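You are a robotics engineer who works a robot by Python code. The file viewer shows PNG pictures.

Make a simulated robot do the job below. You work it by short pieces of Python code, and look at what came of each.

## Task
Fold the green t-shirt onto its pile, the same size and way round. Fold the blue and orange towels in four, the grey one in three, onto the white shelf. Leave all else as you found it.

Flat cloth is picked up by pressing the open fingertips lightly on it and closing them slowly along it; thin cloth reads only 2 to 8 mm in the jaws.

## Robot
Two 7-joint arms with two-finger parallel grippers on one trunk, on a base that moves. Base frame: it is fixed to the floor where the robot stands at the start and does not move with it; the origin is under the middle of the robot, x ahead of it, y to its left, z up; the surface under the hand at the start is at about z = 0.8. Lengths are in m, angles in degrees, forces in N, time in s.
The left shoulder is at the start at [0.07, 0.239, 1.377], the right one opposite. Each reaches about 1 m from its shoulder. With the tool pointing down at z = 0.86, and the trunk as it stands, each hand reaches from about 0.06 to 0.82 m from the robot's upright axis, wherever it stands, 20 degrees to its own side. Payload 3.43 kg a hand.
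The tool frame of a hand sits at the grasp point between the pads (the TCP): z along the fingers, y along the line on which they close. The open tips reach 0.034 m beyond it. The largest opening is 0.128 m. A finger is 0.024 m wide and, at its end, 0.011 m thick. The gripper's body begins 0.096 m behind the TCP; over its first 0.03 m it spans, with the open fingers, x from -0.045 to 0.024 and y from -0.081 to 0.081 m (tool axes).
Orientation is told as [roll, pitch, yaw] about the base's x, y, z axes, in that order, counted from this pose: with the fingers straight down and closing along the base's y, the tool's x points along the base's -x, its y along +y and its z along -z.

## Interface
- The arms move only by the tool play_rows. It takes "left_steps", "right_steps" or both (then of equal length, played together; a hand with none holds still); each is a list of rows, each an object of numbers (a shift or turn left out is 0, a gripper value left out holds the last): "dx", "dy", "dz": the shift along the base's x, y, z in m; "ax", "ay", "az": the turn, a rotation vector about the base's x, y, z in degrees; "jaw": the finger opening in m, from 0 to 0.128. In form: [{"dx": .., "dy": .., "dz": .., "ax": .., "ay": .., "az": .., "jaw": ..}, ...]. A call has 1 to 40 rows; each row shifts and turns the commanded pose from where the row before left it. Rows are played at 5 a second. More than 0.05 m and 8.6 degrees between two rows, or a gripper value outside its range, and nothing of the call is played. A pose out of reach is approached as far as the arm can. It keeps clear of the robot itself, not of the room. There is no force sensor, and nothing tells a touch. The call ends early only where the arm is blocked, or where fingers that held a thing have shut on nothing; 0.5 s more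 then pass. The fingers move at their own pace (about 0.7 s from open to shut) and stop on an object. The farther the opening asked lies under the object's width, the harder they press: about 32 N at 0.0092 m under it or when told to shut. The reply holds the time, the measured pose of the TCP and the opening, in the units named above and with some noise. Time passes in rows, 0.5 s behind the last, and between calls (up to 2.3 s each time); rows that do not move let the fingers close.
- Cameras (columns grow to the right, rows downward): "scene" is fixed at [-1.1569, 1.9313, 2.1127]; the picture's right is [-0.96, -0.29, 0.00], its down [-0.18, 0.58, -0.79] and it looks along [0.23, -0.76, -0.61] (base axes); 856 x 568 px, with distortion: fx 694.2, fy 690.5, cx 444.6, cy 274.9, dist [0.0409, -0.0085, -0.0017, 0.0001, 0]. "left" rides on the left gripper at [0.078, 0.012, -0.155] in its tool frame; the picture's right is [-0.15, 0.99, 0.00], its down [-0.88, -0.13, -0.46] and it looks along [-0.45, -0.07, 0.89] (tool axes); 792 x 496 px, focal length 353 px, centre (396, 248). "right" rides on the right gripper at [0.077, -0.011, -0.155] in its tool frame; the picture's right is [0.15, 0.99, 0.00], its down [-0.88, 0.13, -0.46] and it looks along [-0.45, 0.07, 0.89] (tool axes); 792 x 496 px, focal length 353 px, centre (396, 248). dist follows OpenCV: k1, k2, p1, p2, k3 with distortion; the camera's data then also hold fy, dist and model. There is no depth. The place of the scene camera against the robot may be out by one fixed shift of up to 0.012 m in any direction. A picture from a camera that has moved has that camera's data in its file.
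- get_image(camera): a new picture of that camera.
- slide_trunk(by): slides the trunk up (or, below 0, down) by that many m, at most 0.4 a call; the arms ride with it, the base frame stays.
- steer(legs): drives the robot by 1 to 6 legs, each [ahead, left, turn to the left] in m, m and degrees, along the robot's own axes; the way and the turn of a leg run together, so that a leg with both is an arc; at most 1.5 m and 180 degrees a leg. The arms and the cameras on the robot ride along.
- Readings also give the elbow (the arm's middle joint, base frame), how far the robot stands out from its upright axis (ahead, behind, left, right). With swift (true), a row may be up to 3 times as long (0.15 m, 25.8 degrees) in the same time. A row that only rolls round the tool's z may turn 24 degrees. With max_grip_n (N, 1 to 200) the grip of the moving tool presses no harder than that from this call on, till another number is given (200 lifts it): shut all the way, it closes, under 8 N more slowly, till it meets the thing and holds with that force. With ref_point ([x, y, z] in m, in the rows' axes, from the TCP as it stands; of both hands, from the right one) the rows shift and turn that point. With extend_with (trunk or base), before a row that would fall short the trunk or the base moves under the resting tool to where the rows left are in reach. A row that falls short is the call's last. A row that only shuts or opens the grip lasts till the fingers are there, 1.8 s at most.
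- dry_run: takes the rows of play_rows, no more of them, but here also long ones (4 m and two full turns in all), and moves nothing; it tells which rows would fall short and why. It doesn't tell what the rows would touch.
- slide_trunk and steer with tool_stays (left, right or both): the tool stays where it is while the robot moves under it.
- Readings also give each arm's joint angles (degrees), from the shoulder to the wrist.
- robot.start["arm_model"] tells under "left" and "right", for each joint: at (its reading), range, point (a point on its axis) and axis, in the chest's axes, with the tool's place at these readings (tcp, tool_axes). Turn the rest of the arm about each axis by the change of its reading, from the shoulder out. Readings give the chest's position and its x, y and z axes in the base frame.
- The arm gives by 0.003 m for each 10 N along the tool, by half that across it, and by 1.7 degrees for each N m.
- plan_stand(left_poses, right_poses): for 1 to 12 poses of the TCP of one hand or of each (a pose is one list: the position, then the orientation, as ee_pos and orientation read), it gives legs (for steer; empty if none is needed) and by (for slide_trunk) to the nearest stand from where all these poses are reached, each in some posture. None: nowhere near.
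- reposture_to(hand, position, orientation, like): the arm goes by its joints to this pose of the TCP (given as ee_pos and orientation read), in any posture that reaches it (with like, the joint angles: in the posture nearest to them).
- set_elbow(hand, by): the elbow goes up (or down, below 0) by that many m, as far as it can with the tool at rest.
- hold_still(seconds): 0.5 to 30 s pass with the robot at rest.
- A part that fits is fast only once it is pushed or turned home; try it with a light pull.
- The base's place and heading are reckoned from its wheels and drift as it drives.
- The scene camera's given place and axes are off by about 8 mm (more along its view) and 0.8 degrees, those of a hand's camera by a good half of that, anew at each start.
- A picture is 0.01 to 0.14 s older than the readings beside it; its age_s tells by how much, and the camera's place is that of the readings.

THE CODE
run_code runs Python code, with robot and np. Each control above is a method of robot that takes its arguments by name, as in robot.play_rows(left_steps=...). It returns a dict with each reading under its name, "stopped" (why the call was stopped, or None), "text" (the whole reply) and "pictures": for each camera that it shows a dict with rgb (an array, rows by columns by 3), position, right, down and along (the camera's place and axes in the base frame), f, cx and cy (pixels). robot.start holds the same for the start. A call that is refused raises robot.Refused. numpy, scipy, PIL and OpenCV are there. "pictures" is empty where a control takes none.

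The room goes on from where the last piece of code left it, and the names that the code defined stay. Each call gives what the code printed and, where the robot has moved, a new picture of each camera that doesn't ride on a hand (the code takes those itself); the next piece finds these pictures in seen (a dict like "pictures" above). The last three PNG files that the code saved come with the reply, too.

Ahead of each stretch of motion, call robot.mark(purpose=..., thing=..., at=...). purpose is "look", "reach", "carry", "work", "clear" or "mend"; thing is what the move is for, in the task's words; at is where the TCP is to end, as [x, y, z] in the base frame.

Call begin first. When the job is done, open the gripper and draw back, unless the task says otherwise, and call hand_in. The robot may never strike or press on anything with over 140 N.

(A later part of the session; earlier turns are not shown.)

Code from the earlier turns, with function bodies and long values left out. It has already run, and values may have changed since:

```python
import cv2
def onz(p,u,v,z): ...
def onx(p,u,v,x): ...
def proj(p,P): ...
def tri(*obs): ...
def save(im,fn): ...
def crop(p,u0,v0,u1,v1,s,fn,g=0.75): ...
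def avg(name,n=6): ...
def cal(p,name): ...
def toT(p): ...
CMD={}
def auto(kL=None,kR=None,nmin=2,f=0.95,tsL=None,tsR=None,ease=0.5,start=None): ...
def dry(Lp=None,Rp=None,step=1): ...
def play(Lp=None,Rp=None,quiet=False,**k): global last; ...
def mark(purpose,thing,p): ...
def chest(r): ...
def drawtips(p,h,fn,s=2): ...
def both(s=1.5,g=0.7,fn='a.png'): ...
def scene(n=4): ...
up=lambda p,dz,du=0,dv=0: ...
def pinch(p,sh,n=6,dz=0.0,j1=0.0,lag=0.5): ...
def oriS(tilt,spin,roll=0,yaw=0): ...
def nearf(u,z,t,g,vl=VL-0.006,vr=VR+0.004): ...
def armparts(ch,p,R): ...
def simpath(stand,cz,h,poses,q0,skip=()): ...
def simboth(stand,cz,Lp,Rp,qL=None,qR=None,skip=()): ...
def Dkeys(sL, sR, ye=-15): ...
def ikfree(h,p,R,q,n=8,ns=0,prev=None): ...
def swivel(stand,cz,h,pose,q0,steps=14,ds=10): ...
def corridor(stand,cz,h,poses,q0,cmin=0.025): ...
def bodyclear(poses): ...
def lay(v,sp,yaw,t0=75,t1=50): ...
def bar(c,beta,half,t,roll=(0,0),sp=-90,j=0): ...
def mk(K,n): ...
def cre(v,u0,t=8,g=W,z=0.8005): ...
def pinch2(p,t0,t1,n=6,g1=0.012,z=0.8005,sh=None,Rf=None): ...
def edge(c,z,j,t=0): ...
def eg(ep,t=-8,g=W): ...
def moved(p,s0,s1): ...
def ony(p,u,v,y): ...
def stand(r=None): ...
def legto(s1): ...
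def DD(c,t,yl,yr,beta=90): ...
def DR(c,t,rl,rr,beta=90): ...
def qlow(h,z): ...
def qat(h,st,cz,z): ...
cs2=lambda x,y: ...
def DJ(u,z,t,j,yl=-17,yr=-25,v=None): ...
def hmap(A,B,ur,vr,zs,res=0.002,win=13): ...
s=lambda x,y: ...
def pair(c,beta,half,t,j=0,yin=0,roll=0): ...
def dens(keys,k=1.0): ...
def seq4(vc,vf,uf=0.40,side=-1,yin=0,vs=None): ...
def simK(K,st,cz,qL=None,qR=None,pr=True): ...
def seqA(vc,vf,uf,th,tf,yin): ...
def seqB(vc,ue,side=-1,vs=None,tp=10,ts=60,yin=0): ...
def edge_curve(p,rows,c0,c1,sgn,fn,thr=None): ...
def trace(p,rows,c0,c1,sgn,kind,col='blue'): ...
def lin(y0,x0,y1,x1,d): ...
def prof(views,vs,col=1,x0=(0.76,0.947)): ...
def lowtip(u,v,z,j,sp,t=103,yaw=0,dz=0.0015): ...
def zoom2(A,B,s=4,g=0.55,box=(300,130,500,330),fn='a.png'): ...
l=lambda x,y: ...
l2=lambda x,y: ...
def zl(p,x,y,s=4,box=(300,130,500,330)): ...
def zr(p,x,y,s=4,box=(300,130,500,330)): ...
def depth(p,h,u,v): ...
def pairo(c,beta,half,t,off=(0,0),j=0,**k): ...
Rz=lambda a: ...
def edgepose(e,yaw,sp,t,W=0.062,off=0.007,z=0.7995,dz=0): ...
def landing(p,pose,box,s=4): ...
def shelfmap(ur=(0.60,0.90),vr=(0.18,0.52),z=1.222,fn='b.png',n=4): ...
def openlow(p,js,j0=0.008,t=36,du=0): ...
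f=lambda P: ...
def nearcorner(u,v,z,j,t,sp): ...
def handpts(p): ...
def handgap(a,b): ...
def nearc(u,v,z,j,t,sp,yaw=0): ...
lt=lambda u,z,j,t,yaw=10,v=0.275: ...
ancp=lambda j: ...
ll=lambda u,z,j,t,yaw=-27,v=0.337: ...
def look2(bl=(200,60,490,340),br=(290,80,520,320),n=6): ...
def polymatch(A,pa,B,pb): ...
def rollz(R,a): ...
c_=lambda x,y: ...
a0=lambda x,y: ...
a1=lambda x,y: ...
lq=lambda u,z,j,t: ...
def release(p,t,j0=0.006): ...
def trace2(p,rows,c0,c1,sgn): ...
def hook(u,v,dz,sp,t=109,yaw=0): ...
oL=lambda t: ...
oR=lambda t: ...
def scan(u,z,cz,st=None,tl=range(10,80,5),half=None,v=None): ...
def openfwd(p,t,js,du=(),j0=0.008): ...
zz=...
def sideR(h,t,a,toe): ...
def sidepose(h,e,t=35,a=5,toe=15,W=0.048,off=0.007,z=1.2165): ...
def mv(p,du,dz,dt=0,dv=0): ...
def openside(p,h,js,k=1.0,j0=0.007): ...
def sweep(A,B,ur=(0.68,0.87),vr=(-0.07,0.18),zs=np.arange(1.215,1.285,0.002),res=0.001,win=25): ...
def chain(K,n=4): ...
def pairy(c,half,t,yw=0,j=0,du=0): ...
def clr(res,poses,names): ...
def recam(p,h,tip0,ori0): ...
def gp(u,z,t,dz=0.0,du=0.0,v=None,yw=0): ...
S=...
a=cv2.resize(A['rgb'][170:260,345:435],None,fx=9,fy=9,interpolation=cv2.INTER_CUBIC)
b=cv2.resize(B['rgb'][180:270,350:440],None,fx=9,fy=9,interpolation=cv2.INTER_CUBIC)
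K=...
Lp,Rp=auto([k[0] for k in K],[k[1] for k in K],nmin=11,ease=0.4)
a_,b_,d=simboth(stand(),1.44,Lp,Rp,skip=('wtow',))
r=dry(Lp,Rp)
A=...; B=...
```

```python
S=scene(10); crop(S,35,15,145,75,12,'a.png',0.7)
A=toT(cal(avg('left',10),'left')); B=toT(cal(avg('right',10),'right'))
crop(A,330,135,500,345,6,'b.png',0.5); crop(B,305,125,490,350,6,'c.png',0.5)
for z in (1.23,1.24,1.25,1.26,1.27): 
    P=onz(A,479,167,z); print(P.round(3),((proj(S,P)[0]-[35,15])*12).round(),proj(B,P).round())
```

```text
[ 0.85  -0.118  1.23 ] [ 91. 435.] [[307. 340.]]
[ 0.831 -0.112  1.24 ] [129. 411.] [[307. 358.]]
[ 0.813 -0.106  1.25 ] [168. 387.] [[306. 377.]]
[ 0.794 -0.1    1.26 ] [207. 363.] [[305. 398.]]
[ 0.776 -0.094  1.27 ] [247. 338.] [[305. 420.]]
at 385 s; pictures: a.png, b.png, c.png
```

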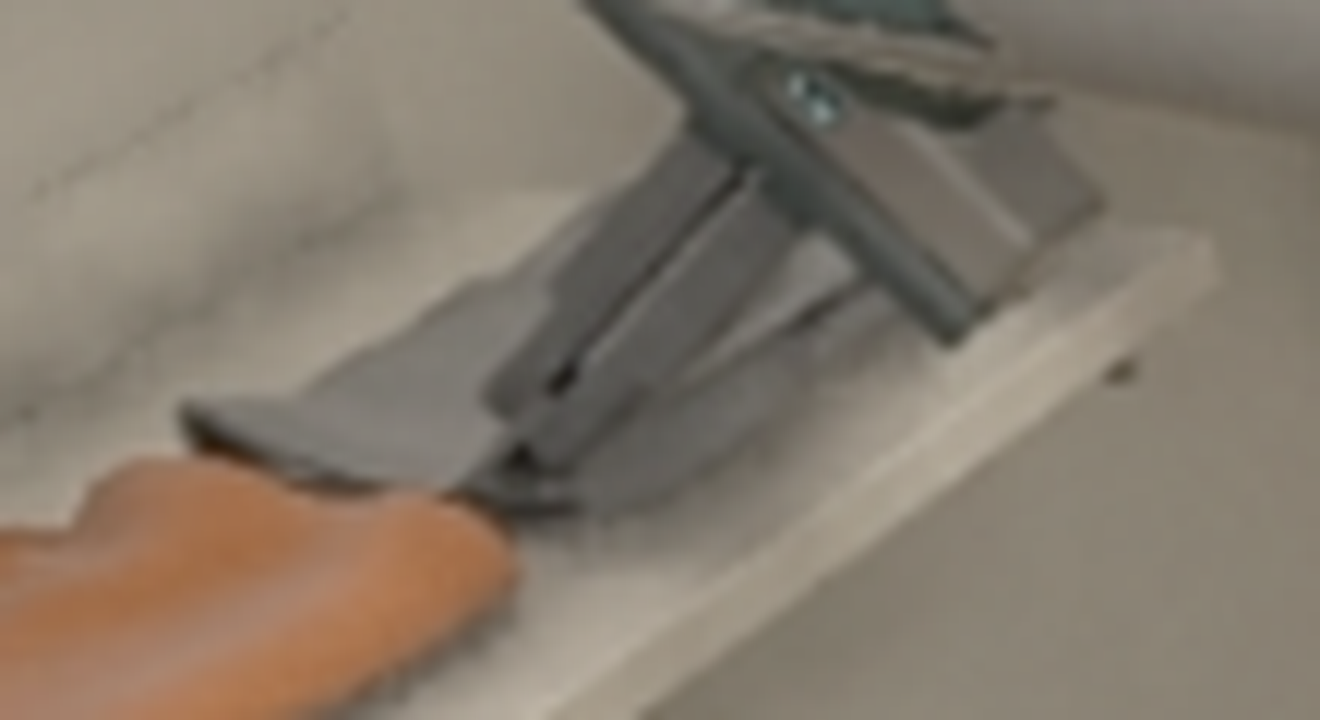

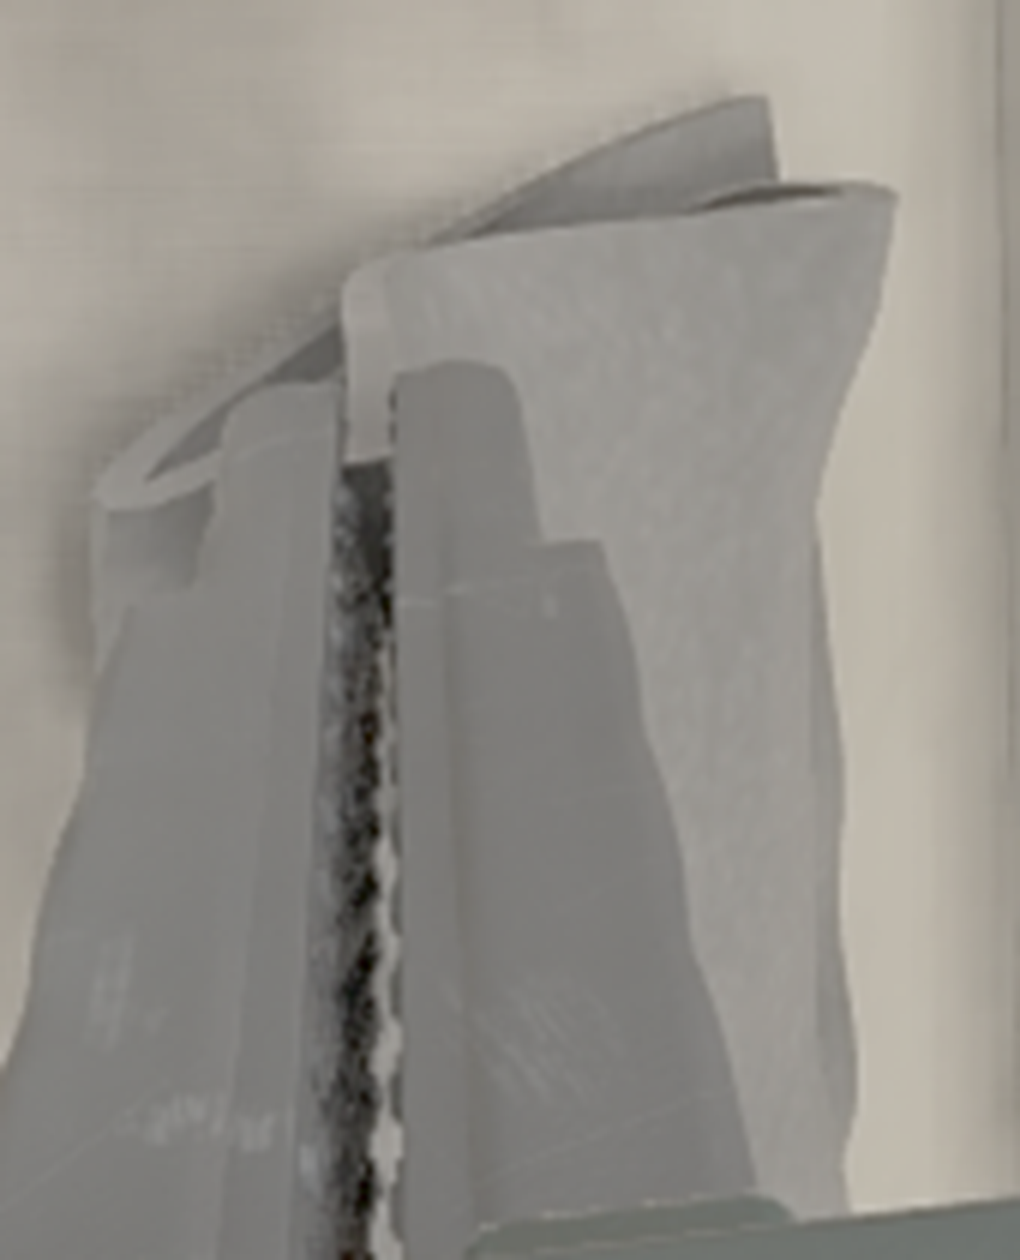

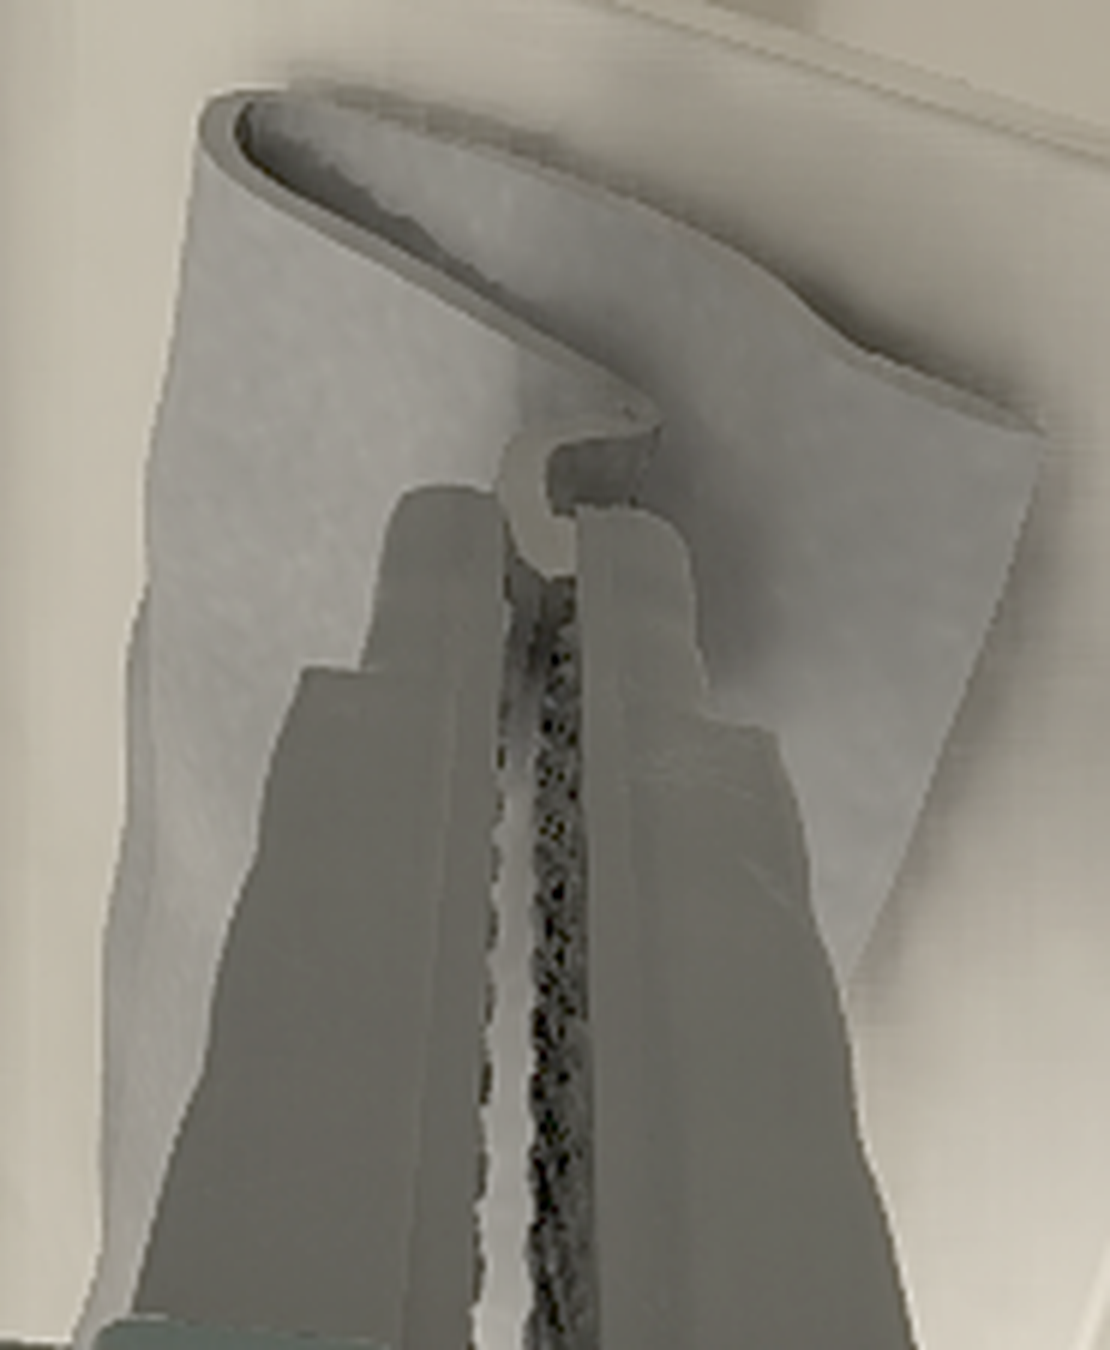

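```python
pl=up(CMD['left'],-0.001,-0.005); pr=up(CMD['right'],-0.001,-0.011)
Lp=[up(CMD['left'],0,-0.003),pl]+release(pl,50,0.004); Rp=[up(CMD['right'],0,-0.006),pr]+release(pr,50,0.005)
Lp+=[up(Lp[-1],0.03,-0.022),up(Lp[-1],0.06,-0.035)]; Rp+=[up(Rp[-1],0.03,-0.022),up(Rp[-1],0.06,-0.035)]
a_,b_,d=simboth(stand(),1.44,Lp,Rp,skip=('wtow',)); print(a_[:2],b_[:2],d,clr(b_,Rp,('dark',)))
r=dry(Lp,Rp)
if 'every row' in r['text']:
    mark('clear','grey towel',Rp[-1]); play(Lp,Rp)
    A,B=shelfmap(ur=(0.62,0.92),vr=(-0.42,-0.02))
    S=scene(10); crop(S,0,15,145,125,10,'c.png',0.7)
```

```text
((28, 6, 8), (0.097, 'hand', 'orange', 0)) ((38, 4, 8), (0.096, 'hand', 'white', 0)) 0.224 {'dark': (0.211, 'upper', 5)}
every row is in reach
stopped None t 390.5
left tipT [ 0.5979 -0.1025  1.3532] ori [50.2, 0.1, -79.1] gap 0.0452 q [112.6, 13.5, -105.6, 100.9, 58.8, -80.5, 9.5] elb [0.35 0.23 1.59]
right tipT [ 0.598  -0.3254  1.3522] ori [-49.9, 0.1, 101.1] gap 0.0446 q [110.8, 44.3, -105.1, 108.4, 57.8, -60.4, -20.6] elb [ 0.17 -0.58  1.55]
baseT [-0.152 -0.019] -6.8 chest z 1.4402
 err left [-1.3 -0.5  1.5] [ 0.1 -0.2 -0.2]
 err right [-1.9  0.6  0.9] [-0.1  0.1 -0. ]
at 391 s; pictures: scene, a.png, b.png, c.png
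```

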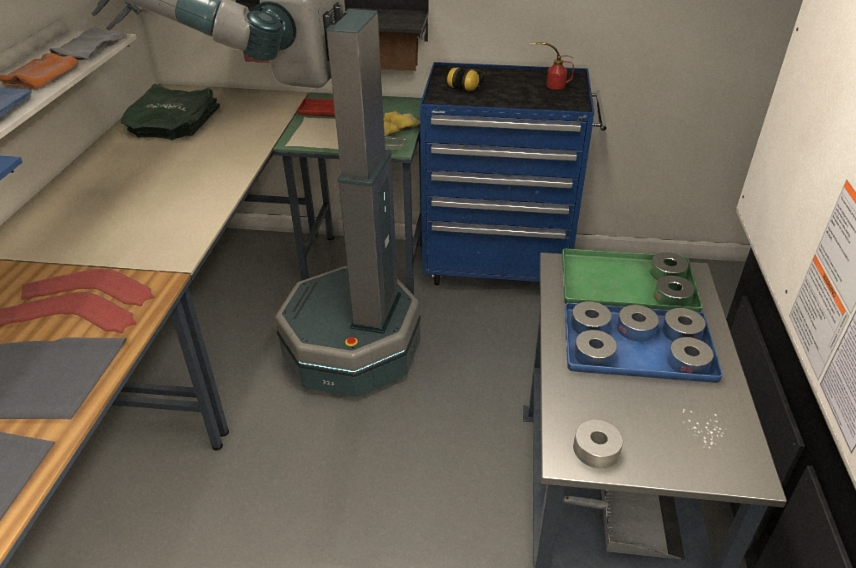

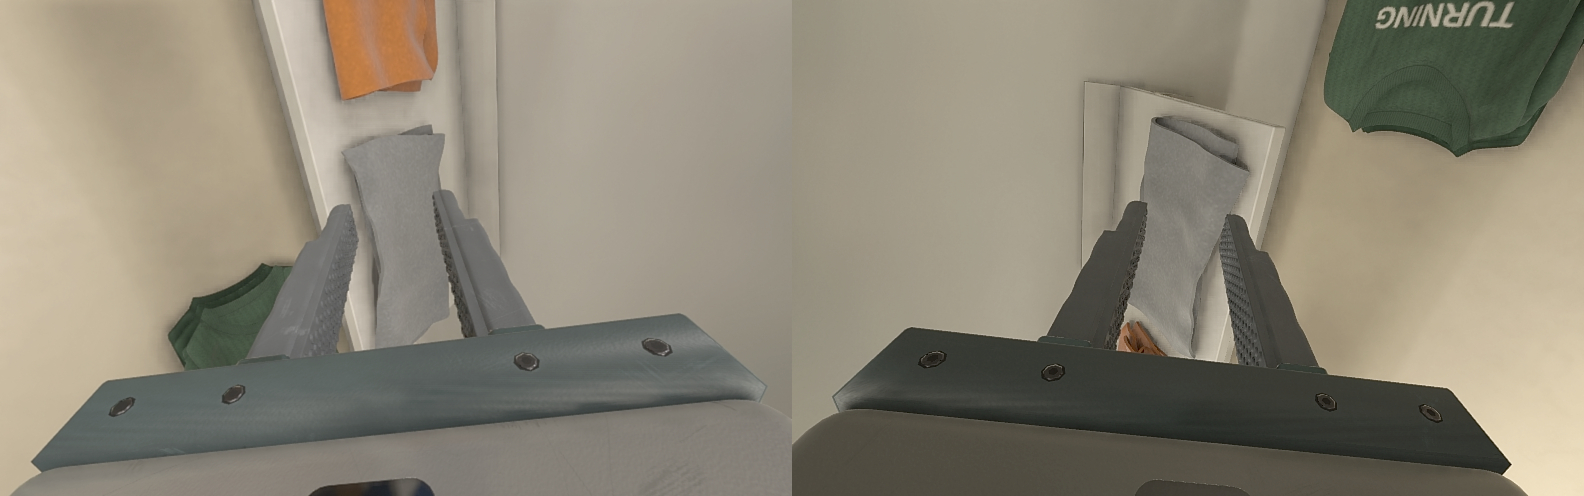

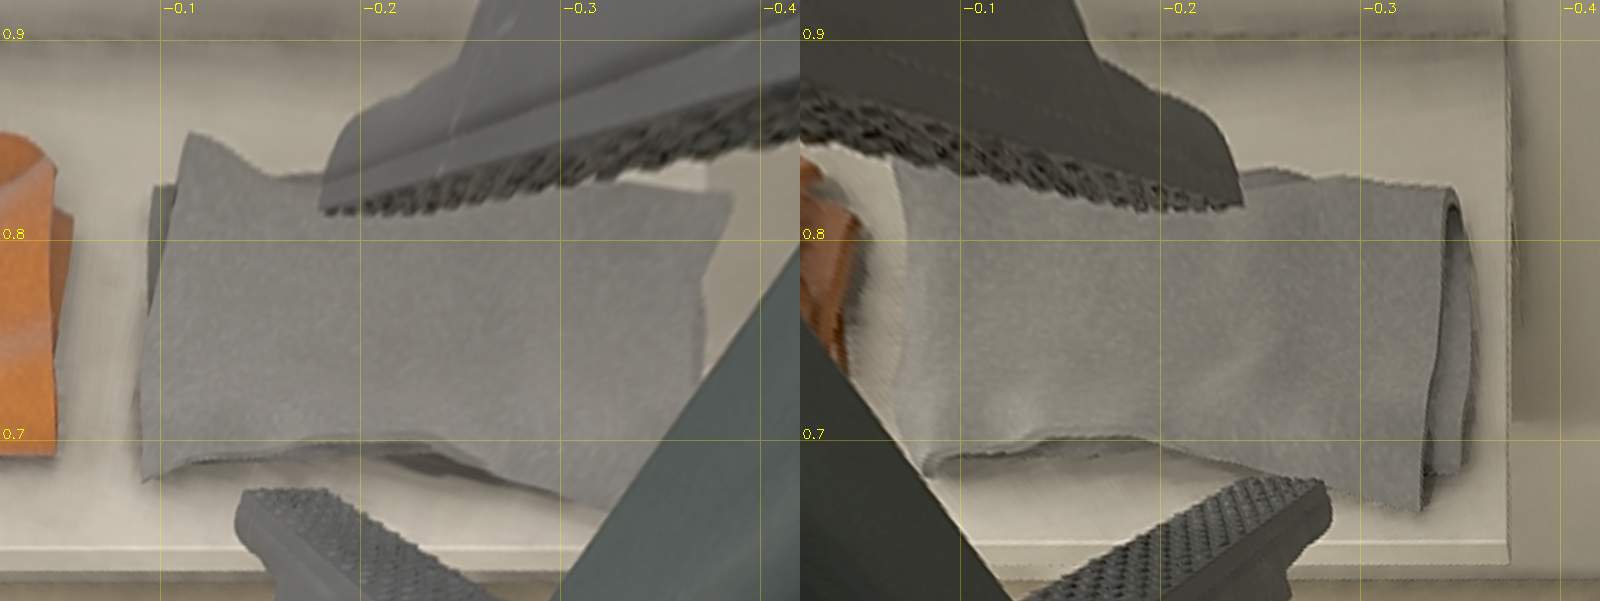

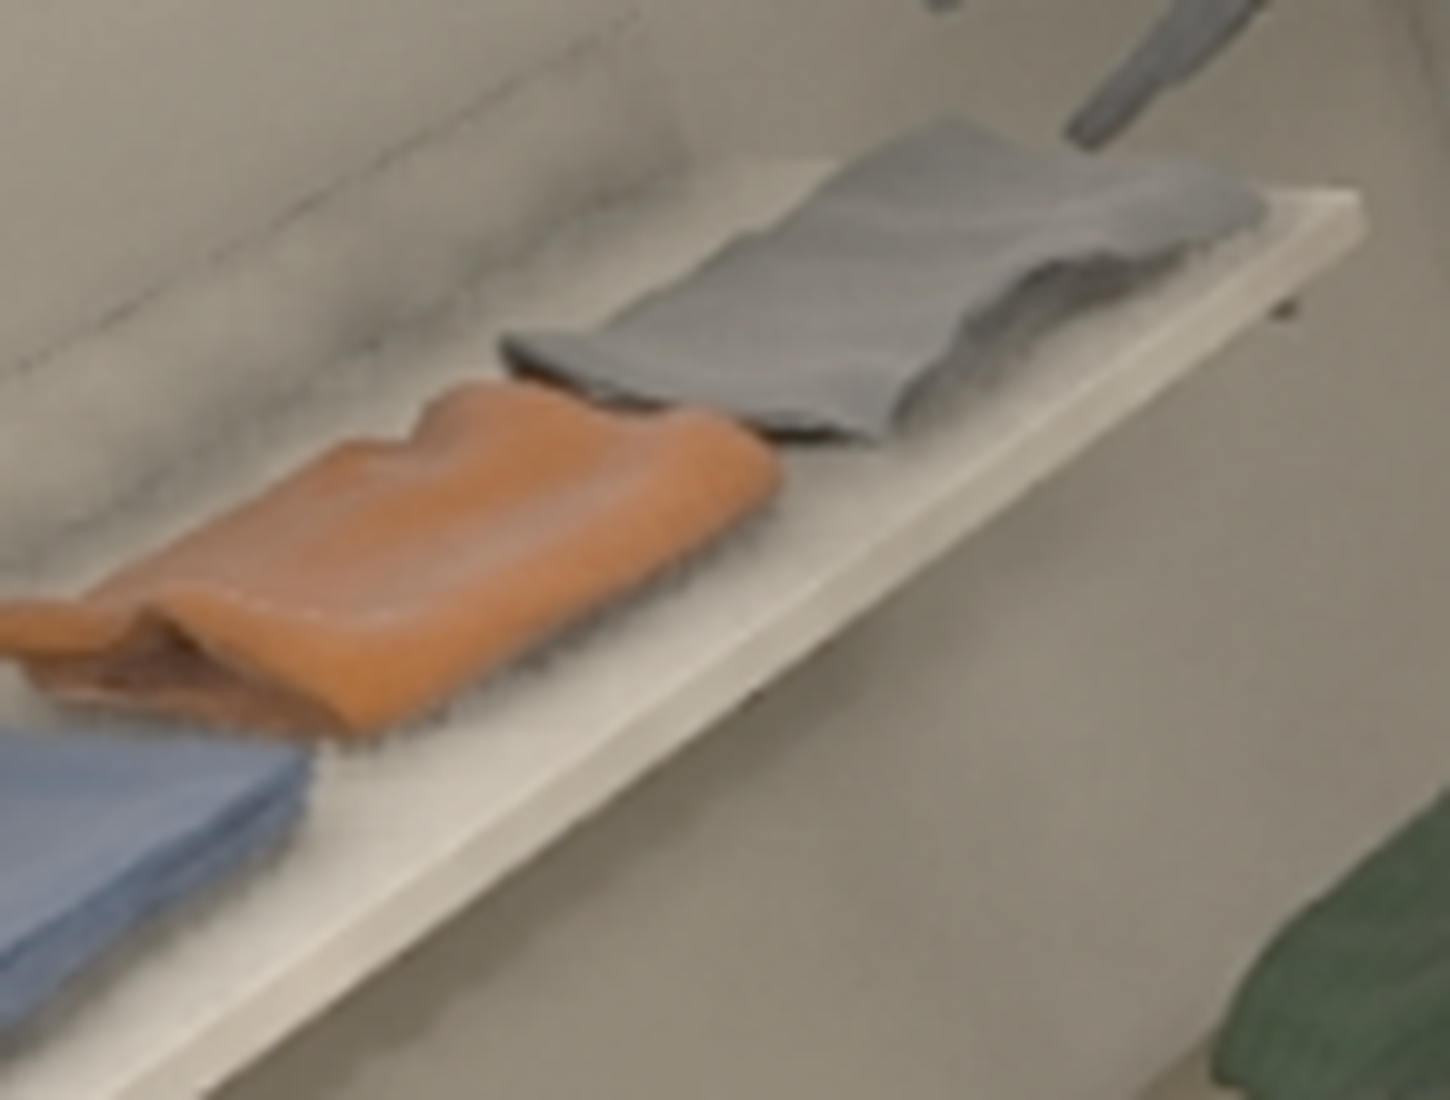

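```python
A=toT(cal(avg('left',12),'left')); B=toT(cal(avg('right',12),'right')); S=scene(10)
a=cv2.resize(A['rgb'][100:360,320:480],None,fx=5,fy=5,interpolation=cv2.INTER_CUBIC); b=cv2.resize(B['rgb'][100:360,315:475],None,fx=5,fy=5,interpolation=cv2.INTER_CUBIC)
save((255*(np.hstack([a,b])/255.)**0.6).astype(np.uint8),'a.png')
print('front-left top',tri((A,342,151),(B,401,355)))
print('far-left fold',tri((A,445,134),(B,334,300)))
print('far-right fold',tri((A,449,316),(B,361,118)))
S0=robot.start['pictures']['scene']['rgb']
save(np.vstack([S0,S['rgb']]),'b.png')
d=np.abs(cv2.GaussianBlur(S0.astype(np.float32),(0,0),1.2)-cv2.GaussianBlur(S['rgb'].astype(np.float32),(0,0),1.2)).max(2)
save(cv2.resize(np.dstack([np.clip(d*5,0,255).astype(np.uint8)]*3),None,fx=1.5,fy=1.5),'c.png')
```

```text
front-left top (array([ 0.6795, -0.0901,  1.2255]), [0.0017, 0.0017])
far-left fold (array([ 0.8043, -0.1039,  1.2527]), [0.0025, 0.0025])
far-right fold (array([ 0.7872, -0.353 ,  1.2475]), [0.0001, 0.0001])
at 391 s; pictures: a.png, b.png, c.png
```

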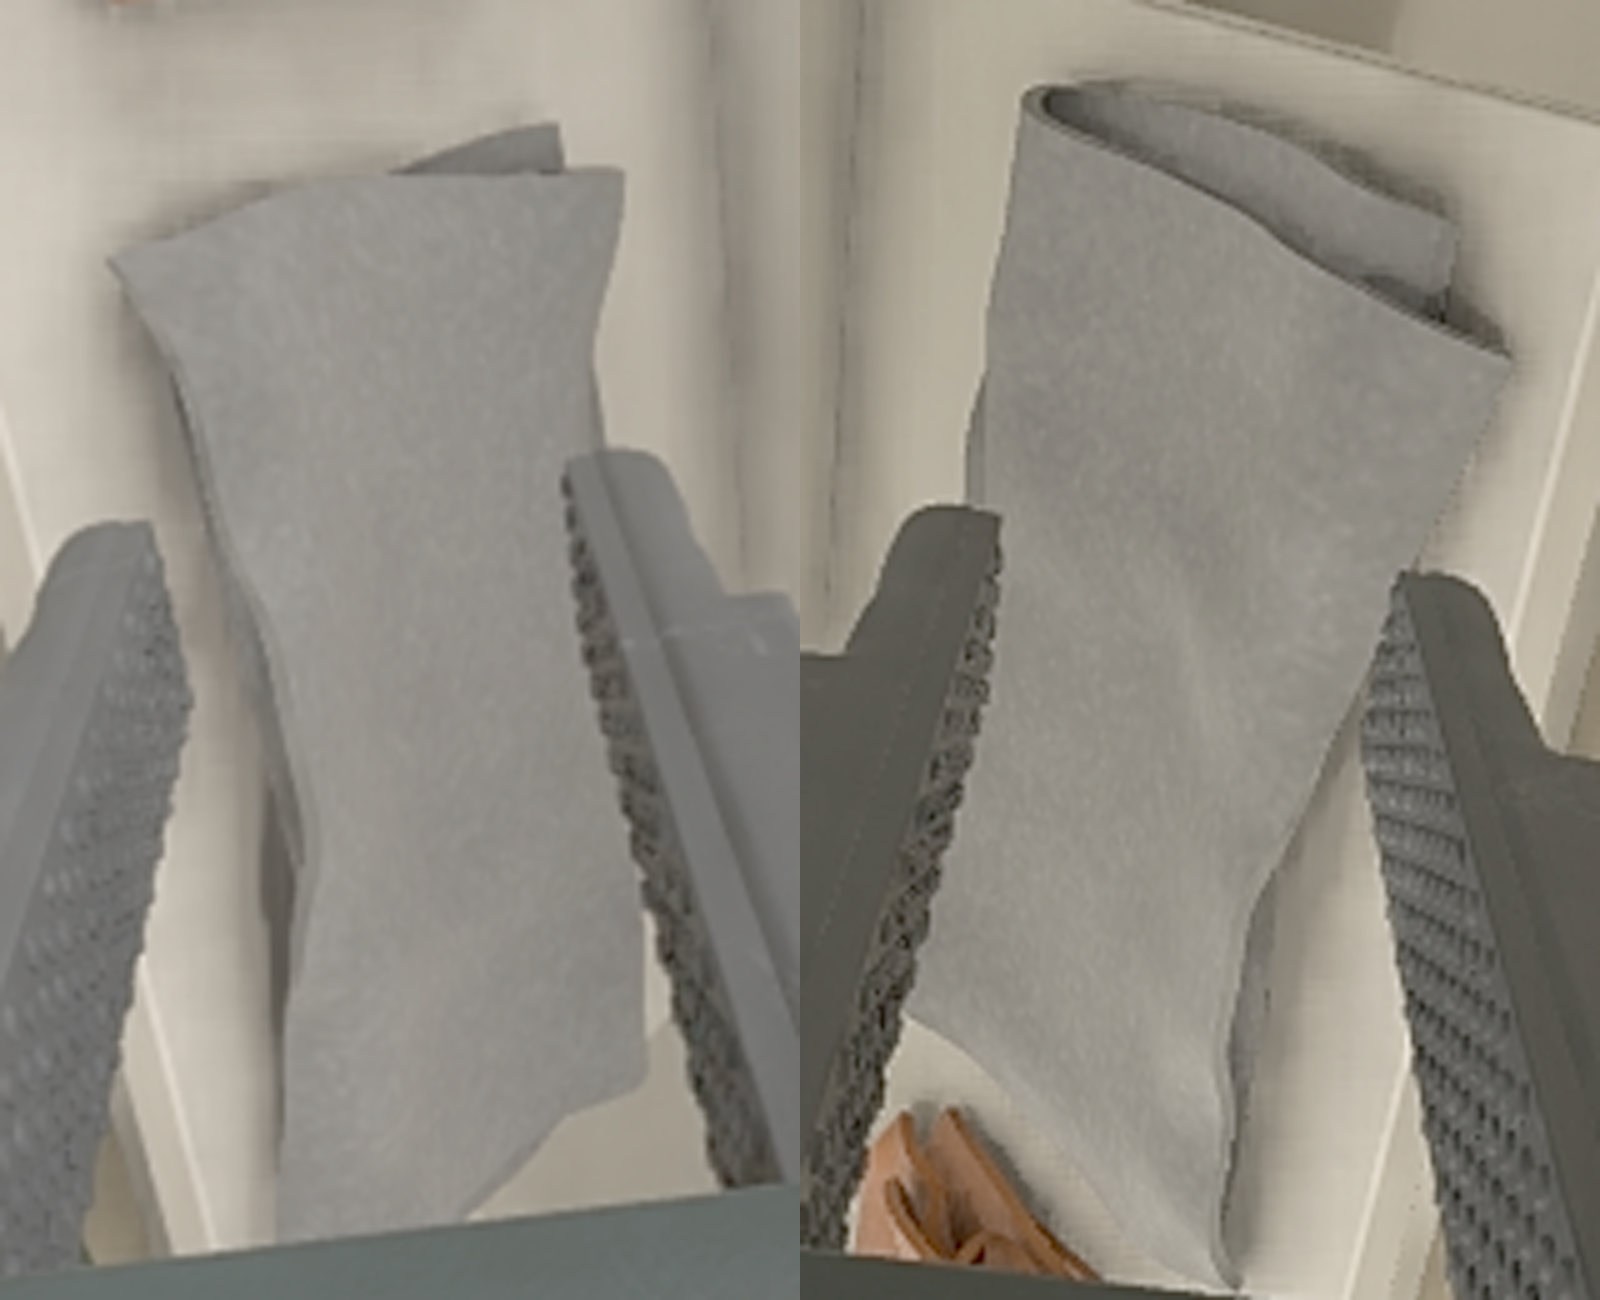

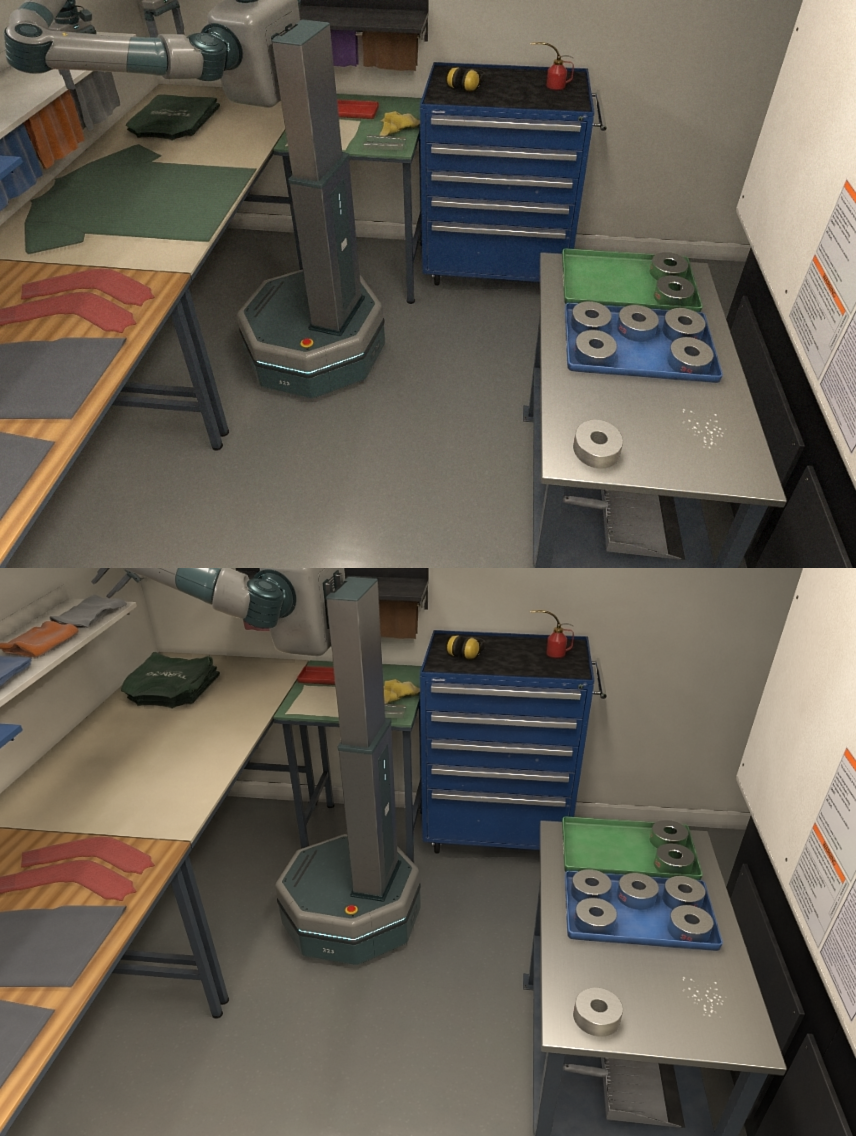

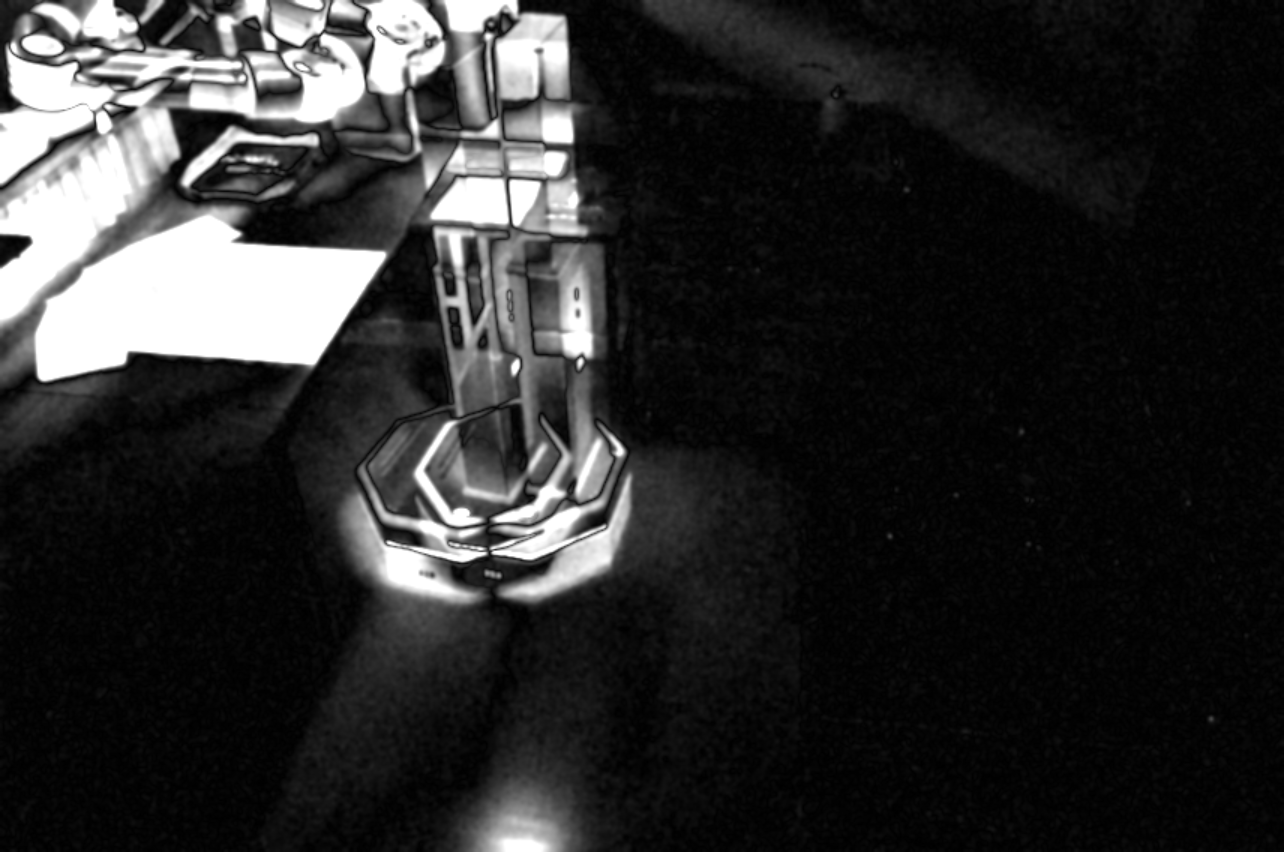

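Request:
hand_in()

```text
Handed in.
```

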